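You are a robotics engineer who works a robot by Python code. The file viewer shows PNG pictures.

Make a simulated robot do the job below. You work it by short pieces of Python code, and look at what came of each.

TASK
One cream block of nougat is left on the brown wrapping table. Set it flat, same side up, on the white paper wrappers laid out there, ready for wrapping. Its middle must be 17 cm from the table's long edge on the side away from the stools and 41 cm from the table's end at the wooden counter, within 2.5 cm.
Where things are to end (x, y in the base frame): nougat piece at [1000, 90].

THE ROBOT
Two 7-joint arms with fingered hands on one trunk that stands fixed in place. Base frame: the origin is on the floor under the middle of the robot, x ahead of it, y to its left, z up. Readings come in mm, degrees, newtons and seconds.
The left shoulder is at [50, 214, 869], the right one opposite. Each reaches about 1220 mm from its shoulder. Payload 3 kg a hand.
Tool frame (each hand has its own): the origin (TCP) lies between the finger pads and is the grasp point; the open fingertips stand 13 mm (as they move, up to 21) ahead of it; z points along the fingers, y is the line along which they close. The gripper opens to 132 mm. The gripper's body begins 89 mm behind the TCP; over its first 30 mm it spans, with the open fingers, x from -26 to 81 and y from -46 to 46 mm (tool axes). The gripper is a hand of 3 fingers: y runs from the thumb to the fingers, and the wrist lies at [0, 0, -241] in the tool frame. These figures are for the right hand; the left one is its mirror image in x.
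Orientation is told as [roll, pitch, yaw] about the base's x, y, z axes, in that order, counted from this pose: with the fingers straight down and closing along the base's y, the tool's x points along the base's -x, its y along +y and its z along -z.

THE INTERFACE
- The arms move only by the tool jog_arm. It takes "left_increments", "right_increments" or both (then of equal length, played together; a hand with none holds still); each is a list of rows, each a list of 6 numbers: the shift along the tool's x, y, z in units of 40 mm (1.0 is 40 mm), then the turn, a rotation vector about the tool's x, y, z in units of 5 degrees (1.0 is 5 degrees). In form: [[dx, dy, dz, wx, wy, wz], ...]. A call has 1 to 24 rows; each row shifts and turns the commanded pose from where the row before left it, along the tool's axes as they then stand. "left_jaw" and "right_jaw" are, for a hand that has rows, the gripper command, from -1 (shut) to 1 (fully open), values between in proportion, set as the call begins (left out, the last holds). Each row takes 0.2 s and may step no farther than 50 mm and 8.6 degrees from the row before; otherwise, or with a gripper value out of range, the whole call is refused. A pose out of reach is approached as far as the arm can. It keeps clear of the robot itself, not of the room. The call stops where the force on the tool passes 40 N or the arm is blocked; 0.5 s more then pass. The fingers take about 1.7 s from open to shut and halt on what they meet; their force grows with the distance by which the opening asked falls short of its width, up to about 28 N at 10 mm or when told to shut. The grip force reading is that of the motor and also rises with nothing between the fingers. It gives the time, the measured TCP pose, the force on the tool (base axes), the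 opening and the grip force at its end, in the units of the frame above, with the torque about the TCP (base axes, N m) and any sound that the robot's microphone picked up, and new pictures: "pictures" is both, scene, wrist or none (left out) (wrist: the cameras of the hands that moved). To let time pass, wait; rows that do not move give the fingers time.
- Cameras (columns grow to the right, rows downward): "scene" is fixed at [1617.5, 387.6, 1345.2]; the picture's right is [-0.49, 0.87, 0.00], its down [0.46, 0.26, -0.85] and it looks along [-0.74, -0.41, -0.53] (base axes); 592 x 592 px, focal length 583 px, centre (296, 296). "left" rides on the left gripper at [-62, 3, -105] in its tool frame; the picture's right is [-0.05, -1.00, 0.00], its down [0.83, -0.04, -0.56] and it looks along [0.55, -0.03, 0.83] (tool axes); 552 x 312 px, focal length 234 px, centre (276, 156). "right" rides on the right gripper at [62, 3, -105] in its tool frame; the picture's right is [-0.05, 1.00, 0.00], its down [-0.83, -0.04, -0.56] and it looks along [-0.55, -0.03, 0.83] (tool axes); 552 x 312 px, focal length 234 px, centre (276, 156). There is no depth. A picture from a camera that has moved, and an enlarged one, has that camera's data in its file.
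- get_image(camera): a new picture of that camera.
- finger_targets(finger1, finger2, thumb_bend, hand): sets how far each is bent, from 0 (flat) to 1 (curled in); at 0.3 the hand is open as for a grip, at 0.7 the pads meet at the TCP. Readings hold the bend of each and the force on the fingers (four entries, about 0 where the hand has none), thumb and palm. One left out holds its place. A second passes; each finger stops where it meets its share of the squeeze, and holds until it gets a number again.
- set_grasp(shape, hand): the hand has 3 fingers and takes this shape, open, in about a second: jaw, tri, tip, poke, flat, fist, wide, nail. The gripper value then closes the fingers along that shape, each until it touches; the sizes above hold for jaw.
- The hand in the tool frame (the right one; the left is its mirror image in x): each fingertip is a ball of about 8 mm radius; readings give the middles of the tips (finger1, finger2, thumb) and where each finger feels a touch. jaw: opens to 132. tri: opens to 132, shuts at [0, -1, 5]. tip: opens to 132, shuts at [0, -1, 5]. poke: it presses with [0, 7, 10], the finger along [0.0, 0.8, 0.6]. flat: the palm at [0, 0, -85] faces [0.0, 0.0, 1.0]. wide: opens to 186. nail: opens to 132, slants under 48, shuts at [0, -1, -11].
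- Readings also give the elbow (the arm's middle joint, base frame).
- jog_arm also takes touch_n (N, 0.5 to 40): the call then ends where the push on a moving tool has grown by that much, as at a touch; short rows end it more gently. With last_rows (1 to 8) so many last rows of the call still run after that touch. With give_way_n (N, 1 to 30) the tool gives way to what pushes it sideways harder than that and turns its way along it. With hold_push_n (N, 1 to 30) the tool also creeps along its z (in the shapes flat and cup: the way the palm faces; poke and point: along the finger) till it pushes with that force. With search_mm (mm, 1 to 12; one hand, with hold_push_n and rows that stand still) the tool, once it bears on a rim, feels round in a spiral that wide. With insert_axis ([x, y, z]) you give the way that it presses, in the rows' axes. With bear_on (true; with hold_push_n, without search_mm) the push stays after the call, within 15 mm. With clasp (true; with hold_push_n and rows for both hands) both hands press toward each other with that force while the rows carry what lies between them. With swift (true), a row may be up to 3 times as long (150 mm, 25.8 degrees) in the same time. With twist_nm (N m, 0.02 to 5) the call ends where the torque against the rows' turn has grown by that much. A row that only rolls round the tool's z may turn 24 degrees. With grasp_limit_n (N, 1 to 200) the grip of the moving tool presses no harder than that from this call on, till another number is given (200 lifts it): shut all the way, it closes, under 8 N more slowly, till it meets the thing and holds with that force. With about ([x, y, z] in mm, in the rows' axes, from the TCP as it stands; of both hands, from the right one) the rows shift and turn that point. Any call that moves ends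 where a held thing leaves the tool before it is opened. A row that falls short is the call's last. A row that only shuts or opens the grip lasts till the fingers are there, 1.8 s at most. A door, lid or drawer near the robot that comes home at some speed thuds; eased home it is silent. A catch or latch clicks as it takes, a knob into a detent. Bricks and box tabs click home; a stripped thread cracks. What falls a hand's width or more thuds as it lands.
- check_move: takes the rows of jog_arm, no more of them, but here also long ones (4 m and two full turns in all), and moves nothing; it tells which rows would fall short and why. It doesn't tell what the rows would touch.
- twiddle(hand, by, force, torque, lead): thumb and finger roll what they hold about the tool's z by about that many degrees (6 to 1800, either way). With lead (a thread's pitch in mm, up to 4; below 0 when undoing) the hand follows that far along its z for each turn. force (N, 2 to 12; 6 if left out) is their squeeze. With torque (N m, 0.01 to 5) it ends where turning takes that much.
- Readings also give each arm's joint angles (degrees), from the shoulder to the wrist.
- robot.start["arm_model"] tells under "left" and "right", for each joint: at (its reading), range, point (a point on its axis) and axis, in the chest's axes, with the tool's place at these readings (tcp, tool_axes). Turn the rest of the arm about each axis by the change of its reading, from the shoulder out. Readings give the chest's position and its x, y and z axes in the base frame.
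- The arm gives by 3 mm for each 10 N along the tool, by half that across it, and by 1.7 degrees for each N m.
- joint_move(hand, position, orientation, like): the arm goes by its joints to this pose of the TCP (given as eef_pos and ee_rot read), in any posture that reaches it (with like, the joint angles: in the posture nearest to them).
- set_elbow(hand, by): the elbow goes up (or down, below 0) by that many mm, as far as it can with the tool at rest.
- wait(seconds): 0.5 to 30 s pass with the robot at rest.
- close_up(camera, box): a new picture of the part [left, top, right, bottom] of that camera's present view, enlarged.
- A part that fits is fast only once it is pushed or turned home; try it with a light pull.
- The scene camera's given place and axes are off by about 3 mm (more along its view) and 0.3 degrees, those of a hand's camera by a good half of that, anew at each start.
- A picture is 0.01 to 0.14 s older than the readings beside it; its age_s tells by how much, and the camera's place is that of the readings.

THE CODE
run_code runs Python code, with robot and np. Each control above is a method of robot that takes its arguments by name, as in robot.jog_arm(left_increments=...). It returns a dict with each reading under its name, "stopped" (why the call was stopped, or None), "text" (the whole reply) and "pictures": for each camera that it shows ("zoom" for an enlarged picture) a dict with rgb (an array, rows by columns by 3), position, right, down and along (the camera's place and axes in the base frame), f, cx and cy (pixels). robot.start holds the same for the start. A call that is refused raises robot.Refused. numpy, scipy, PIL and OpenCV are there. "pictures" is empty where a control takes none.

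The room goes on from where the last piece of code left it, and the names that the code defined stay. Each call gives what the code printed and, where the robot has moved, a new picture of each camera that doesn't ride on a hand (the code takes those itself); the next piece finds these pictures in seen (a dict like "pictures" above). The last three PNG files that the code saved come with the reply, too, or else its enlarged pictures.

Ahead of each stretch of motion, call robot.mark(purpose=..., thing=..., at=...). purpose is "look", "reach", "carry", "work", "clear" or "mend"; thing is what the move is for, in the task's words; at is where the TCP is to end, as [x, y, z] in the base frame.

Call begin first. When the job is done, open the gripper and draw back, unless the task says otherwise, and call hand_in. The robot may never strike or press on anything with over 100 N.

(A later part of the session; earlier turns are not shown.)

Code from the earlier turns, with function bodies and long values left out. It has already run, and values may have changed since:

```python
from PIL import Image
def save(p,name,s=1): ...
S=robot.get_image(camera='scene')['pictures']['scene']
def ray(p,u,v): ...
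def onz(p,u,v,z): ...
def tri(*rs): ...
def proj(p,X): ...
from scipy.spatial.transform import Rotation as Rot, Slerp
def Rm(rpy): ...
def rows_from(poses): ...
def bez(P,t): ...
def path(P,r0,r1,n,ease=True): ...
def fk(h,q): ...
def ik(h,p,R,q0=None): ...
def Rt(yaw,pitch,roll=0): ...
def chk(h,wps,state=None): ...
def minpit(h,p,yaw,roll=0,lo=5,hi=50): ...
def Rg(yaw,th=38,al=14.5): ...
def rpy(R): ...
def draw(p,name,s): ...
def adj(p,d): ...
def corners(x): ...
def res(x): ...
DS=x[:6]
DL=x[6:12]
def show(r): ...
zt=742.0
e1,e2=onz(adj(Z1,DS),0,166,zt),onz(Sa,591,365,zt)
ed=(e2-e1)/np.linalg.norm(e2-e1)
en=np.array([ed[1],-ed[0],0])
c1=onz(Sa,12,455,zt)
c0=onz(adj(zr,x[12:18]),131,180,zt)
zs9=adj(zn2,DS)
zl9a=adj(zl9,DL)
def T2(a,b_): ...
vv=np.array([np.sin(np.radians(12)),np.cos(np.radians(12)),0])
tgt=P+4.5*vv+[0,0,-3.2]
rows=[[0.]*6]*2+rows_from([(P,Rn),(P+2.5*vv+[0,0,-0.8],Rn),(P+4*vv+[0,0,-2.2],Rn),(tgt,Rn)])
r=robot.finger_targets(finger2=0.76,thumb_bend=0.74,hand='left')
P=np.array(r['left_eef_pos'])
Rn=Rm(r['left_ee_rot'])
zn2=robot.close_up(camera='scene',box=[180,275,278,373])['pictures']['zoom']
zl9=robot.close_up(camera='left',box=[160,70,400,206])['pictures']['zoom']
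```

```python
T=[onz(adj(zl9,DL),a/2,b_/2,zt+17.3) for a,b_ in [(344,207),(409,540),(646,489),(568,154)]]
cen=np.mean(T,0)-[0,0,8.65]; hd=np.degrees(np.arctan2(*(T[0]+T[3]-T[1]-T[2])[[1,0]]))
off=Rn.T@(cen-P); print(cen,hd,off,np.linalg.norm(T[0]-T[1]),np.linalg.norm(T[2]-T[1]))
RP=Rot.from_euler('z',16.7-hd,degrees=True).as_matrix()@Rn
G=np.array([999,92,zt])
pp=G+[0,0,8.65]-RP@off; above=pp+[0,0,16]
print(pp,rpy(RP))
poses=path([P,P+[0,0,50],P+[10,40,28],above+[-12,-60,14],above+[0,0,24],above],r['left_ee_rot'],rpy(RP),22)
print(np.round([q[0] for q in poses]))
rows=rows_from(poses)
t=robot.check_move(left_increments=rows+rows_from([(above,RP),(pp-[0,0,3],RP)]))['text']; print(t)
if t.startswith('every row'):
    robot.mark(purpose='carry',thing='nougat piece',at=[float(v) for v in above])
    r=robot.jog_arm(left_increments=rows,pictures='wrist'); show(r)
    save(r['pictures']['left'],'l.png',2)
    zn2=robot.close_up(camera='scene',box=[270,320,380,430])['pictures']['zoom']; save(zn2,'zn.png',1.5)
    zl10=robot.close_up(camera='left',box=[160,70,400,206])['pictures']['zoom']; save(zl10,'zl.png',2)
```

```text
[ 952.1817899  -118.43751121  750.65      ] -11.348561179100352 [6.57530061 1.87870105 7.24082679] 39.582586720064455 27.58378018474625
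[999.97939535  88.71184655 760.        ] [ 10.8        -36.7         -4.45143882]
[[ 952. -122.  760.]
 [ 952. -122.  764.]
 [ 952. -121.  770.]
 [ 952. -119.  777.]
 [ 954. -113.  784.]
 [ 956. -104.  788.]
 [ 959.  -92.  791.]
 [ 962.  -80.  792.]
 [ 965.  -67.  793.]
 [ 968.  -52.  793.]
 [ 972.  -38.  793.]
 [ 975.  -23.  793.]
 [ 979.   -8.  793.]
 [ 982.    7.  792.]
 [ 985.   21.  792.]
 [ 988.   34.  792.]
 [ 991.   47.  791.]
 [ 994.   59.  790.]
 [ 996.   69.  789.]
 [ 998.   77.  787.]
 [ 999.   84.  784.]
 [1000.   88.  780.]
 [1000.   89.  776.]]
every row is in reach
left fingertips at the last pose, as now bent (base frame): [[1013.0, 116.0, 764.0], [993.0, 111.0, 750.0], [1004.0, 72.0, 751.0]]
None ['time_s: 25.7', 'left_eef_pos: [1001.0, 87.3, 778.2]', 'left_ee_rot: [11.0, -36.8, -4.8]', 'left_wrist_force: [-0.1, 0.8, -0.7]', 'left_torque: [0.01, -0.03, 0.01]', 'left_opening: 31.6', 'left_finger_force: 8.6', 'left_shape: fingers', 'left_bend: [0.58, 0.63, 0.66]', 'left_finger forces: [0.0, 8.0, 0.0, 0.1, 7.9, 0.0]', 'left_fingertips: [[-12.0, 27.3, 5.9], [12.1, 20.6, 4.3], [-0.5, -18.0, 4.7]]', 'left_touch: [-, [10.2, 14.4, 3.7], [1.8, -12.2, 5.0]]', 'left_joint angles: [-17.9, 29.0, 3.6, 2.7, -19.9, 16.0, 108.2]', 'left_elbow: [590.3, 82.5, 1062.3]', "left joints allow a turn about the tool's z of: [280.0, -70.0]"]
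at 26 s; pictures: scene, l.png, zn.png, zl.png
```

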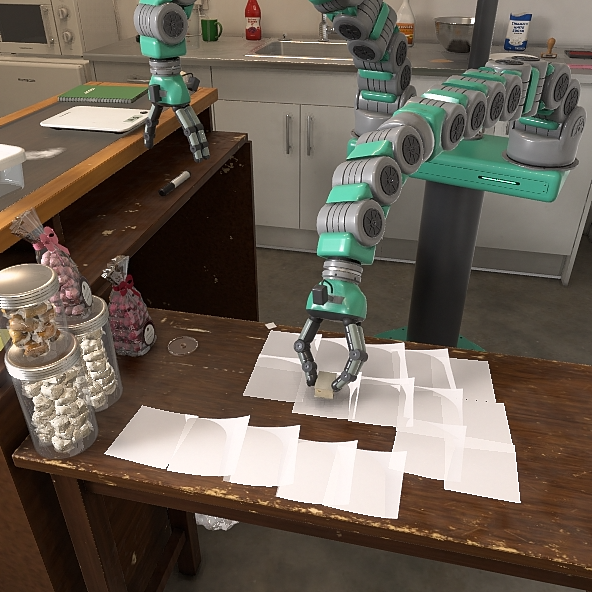

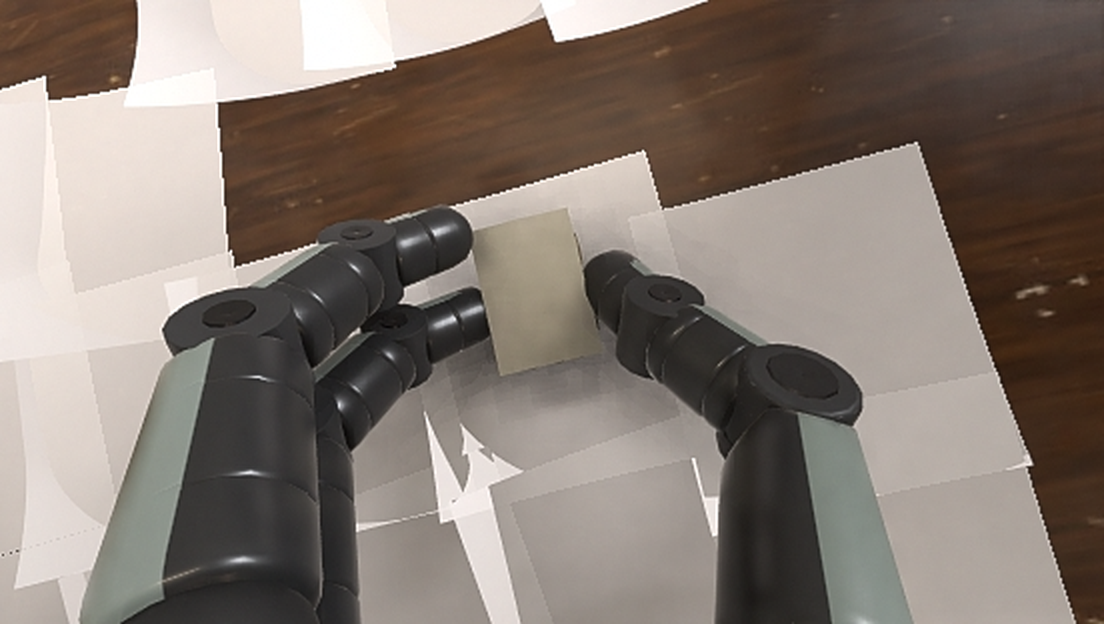

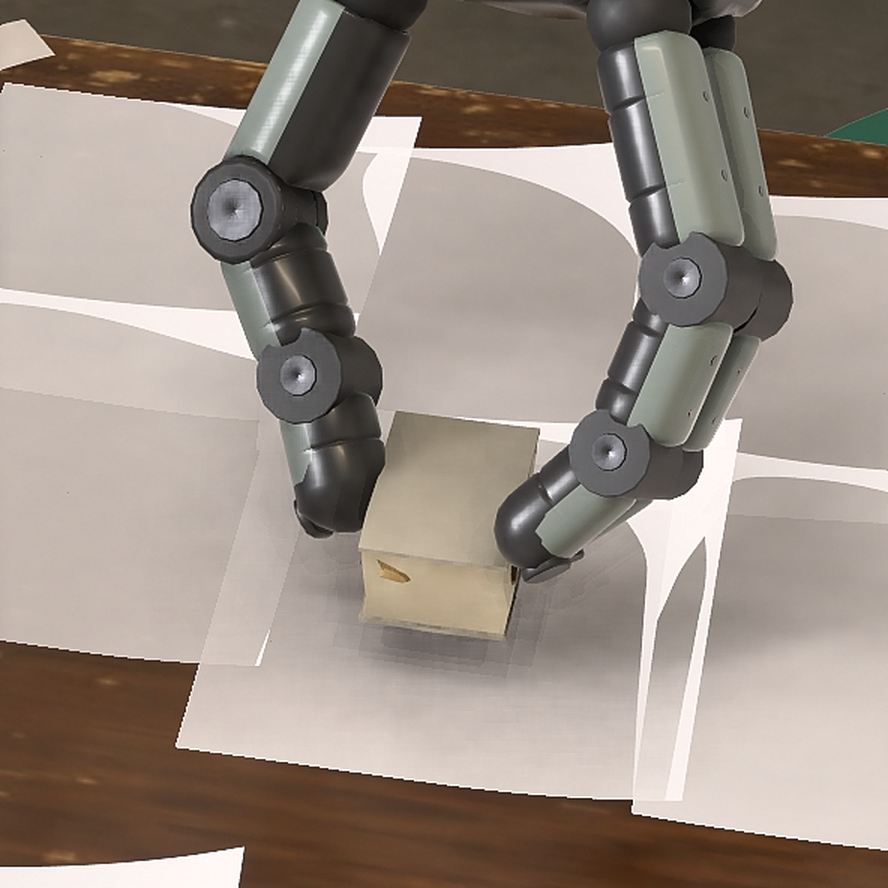

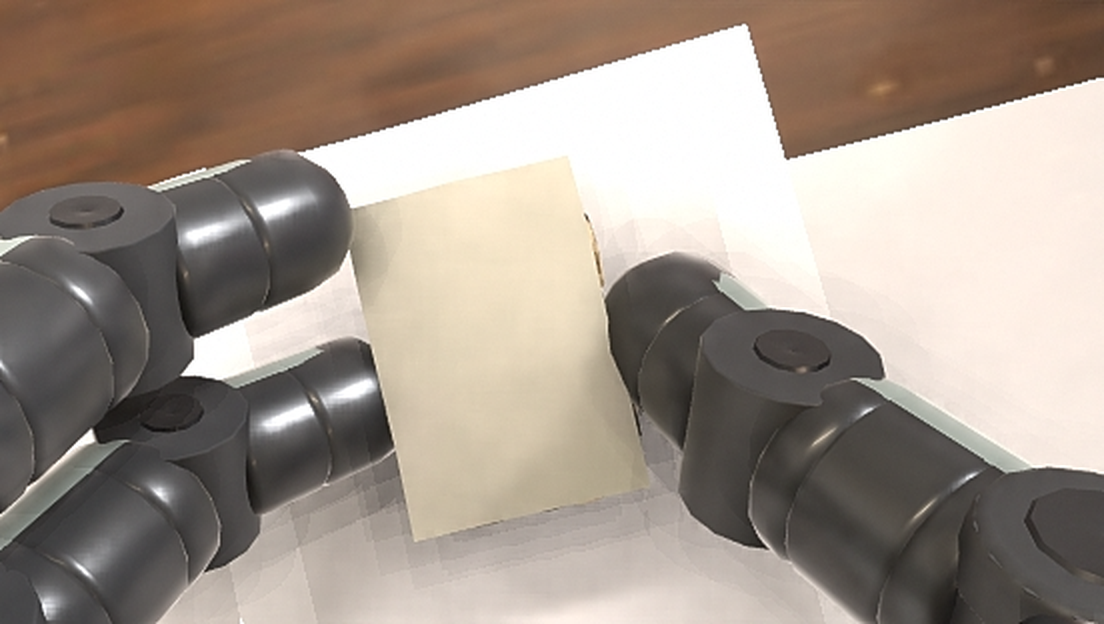

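```python
P=np.array(r['left_eef_pos']);Rn=Rm(r['left_ee_rot'])
tgt=np.array([pp[0],pp[1],758.5])
fr=np.cumsum([0,4,4,3.5,2.5,1.8,1.3,1,0.8,0.8]); fr/=fr[-1]
rows=rows_from([(P+(tgt-P)*f,Rn) for f in fr])
robot.mark(purpose='carry',thing='nougat piece',at=[float(v) for v in pp])
r=robot.jog_arm(left_increments=rows,touch_n=2,pictures='wrist'); show(r)
zn2=robot.close_up(camera='scene',box=[275,335,373,433])['pictures']['zoom']; save(zn2,'zn.png',1.5)
zl11=robot.close_up(camera='left',box=[160,70,400,206])['pictures']['zoom']; save(zl11,'zl.png',2)
```

```text
stopped in row 9 (left hand): the force on the tool changed by as much as was asked; the commanded pose now lies on the row's line, as far along as the tool got ['time_s: 28.0', 'left_eef_pos: [1000.6, 89.9, 758.7]', 'left_ee_rot: [10.9, -36.9, -4.8]', 'left_wrist_force: [0.1, 0.1, 0.9]', 'left_torque: [-0.02, -0.02, 0.0]', 'left_opening: 31.6', 'left_finger_force: 8.6', 'left_shape: fingers', 'left_bend: [0.58, 0.63, 0.66]', 'left_finger forces: [0.0, 8.0, 0.0, 0.0, 8.2, 0.1]', 'left_fingertips: [[-12.0, 27.3, 5.9], [12.1, 20.6, 4.3], [-0.5, -18.0, 4.7]]', 'left_touch: [-, [9.1, 14.9, 4.5], [1.6, -11.5, 5.5]]', 'left_joint angles: [-18.3, 29.3, 4.0, 2.9, -20.1, 15.4, 108.6]', 'left_elbow: [592.9, 85.1, 1053.7]', "left joints allow a turn about the tool's z of: [280.0, -70.0]", "stopped in row 9 (left hand): the force on the tool changed by as much as was asked; the commanded pose now lies on the row's line, as far along as the tool got"]
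at 28 s; pictures: scene, zn.png, zl.png
```

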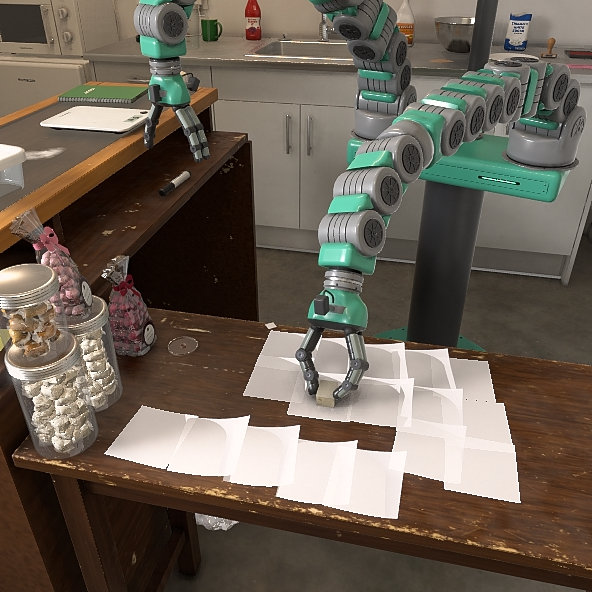

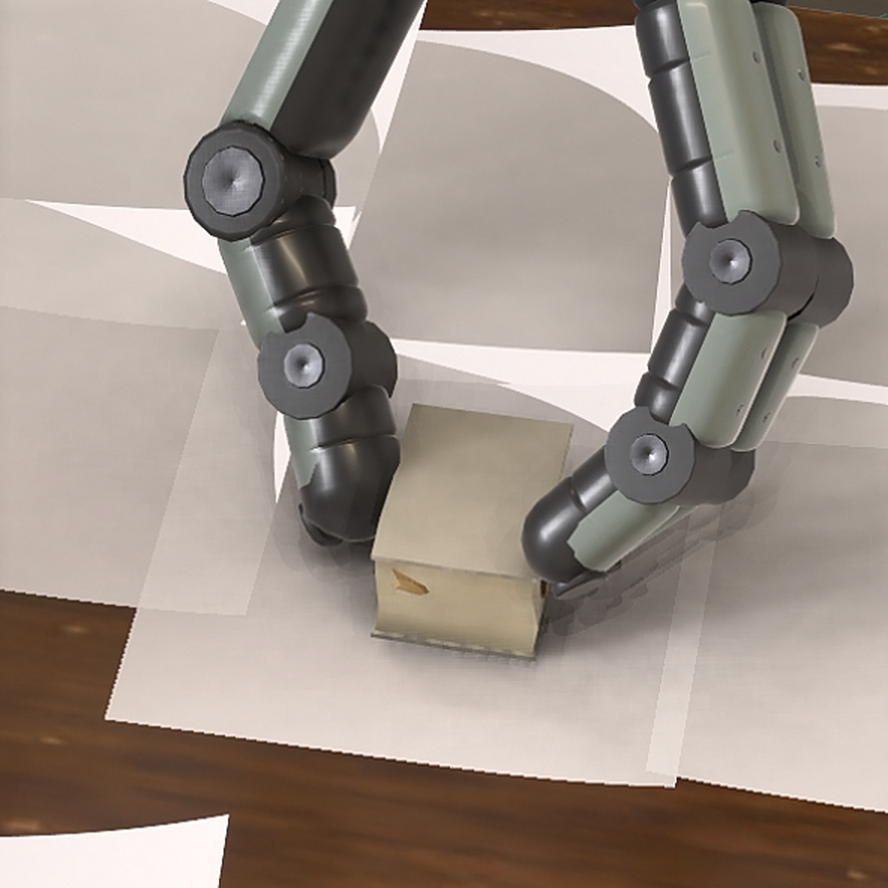

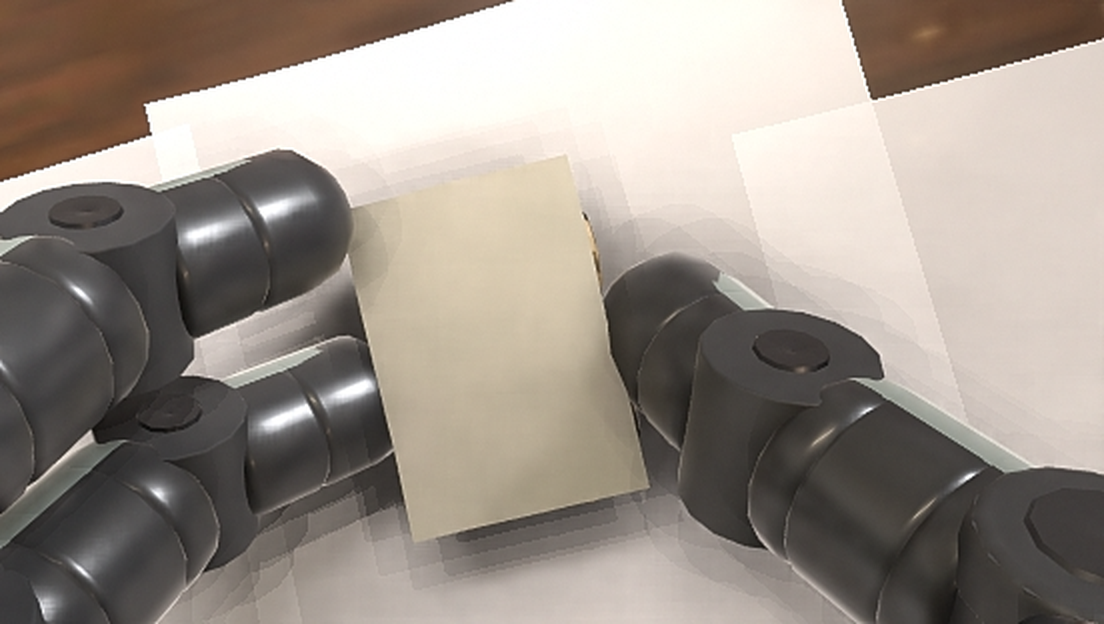

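```python
P=np.array(r['left_eef_pos']);Rn=Rm(r['left_ee_rot'])
endp=P+[-70,5,130]
pre_=[(P,Rn),(P+[0,0,0.5],Rn),(P+[0,0,1.3],Rn),(P+[0,0,2.5],Rn)]
poses=pre_+path([pre_[-1][0],P+[0,0,70],endp],r['left_ee_rot'],r['left_ee_rot'],9)[1:]
rows=rows_from(poses)
t=robot.check_move(left_increments=rows)['text']; print(t)
if t.startswith('every row'):
    robot.mark(purpose='clear',thing='nougat piece',at=[float(v) for v in endp])
    r=robot.jog_arm(left_increments=rows,left_jaw=-0.3,pictures='wrist'); show(r)
    Lf=r['pictures']['left']; save(Lf,'l.png',2)
    zf=robot.close_up(camera='scene',box=[275,345,373,443])['pictures']['zoom']; save(zf,'zn.png',1.5)
```

```text
every row is in reach
left fingertips at the last pose, as now bent (base frame): [[943.0, 122.0, 896.0], [923.0, 117.0, 882.0], [934.0, 78.0, 883.0]]
None ['time_s: 32.0', 'left_eef_pos: [931.2, 93.5, 889.4]', 'left_ee_rot: [10.8, -36.8, -4.9]', 'left_wrist_force: [-0.4, 0.6, 0.8]', 'left_torque: [-0.03, -0.03, 0.01]', 'left_opening: 46.9', 'left_finger_force: 0.1', 'left_shape: jaw', 'left_bend: [0.56, 0.56, 0.55]', 'left_finger forces: [0.0, 0.1, 0.0, 0.1, 0.0, 0.0]', 'left_fingertips: [[-12.6, 30.5, 4.8], [12.2, 31.8, 4.5], [-0.7, -31.7, 4.0]]', 'left_joint angles: [-21.1, 20.3, 5.8, 11.7, -31.2, 13.0, 116.8]', 'left_elbow: [535.6, 97.2, 1211.7]', "left joints allow a turn about the tool's z of: [290.0, -80.0]"]
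at 32 s; pictures: scene, l.png, zn.png
```

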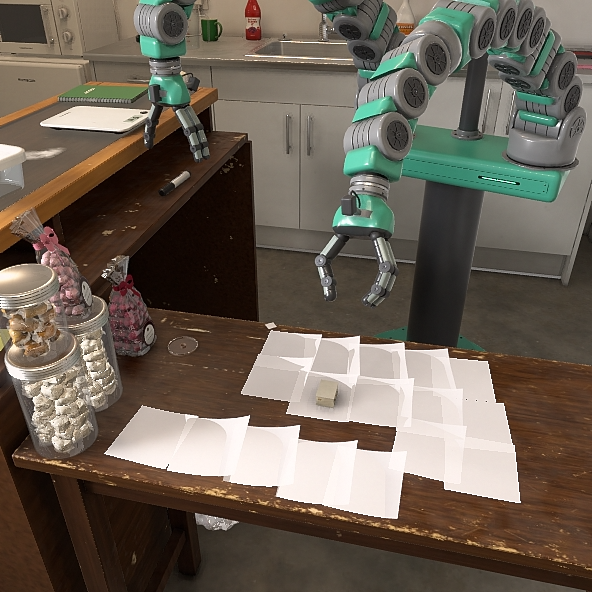

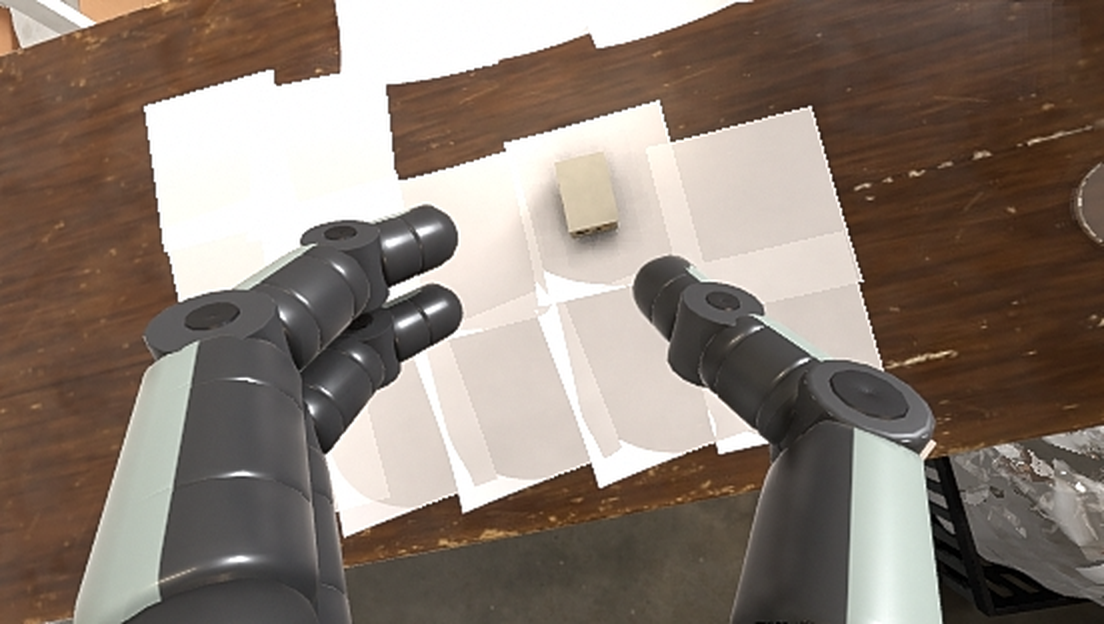

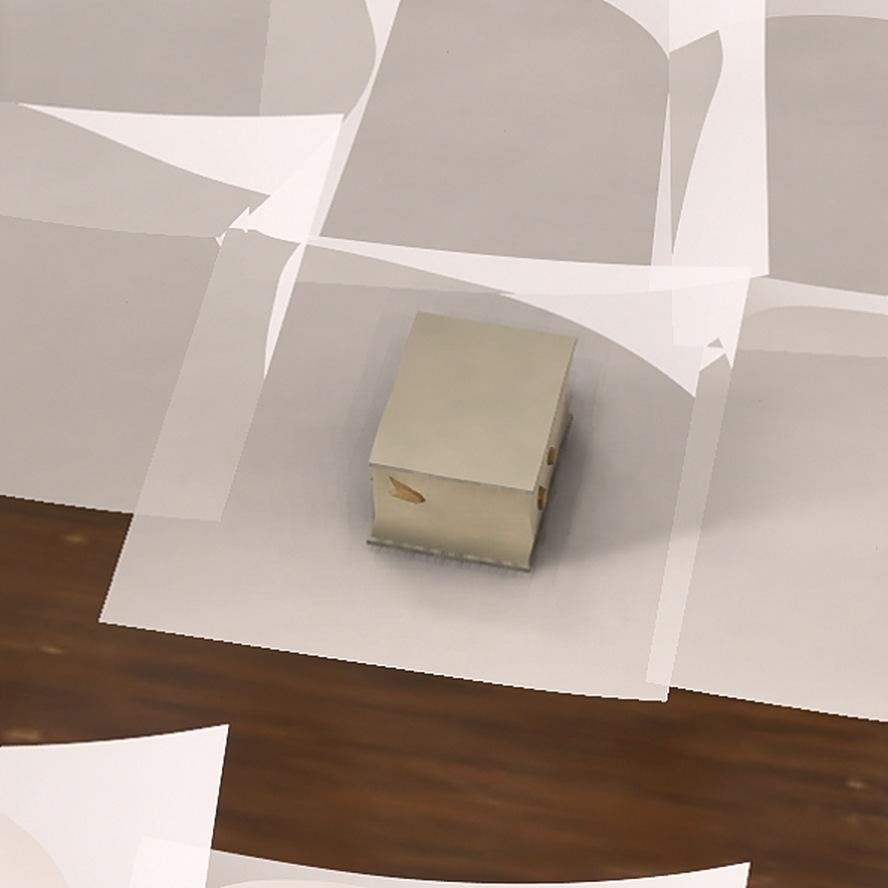

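```python
zfa=adj(zf,DS); La=adj(Lf,DL)
C=[tri(ray(zfa,a[0]/1.5,a[1]/1.5),ray(La,b_[0]/2,b_[1]/2))[0] for a,b_ in [((369,462),(603,151)),((534,490),(556,162)),((577,338),(569,232)),((417,312),(618,221))]]
print(np.round(C,1)); c=np.mean(C,0); print(c,'from long edge',(c-e1)@en,'from end',(c-c0)@ed,(c-c1)@ed)
Sf=robot.get_image(camera='scene')['pictures']['scene']
im=Image.new('RGB',(1184,680)); 
a=Image.fromarray(S['rgb']).crop((0,200,592,540)); b_=Image.fromarray(Sf['rgb']).crop((0,200,592,540))
Image.blend(a,b_,0.5).resize((1184,680),Image.LANCZOS).save('cmp.png')
```

```text
[[1023.    85.8  758.9]
 [1016.   111.9  758.9]
 [ 977.6  101.7  758.6]
 [ 984.9   75.3  758.7]]
[1000.3851312    93.66304592  758.75081838] from long edge 174.32305222950328 from end 401.76308617964713 400.13684934489373
at 32 s; pictures: cmp.png
```

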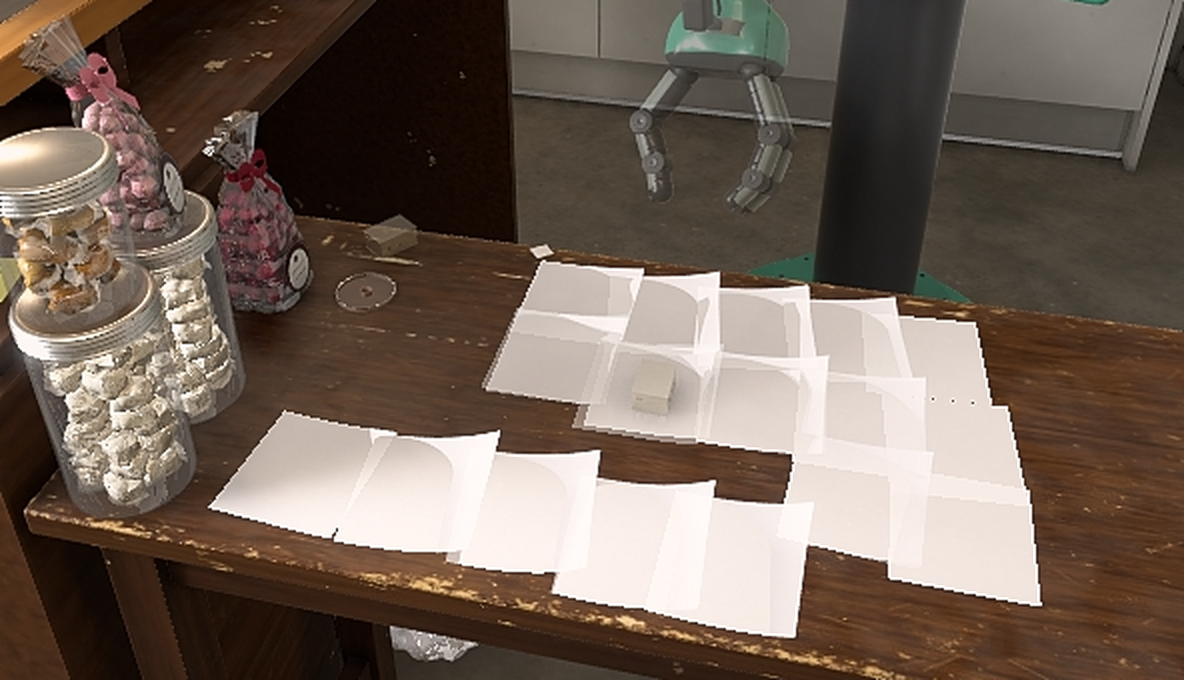

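Request:
hand_in()

```text
Handed in.
```

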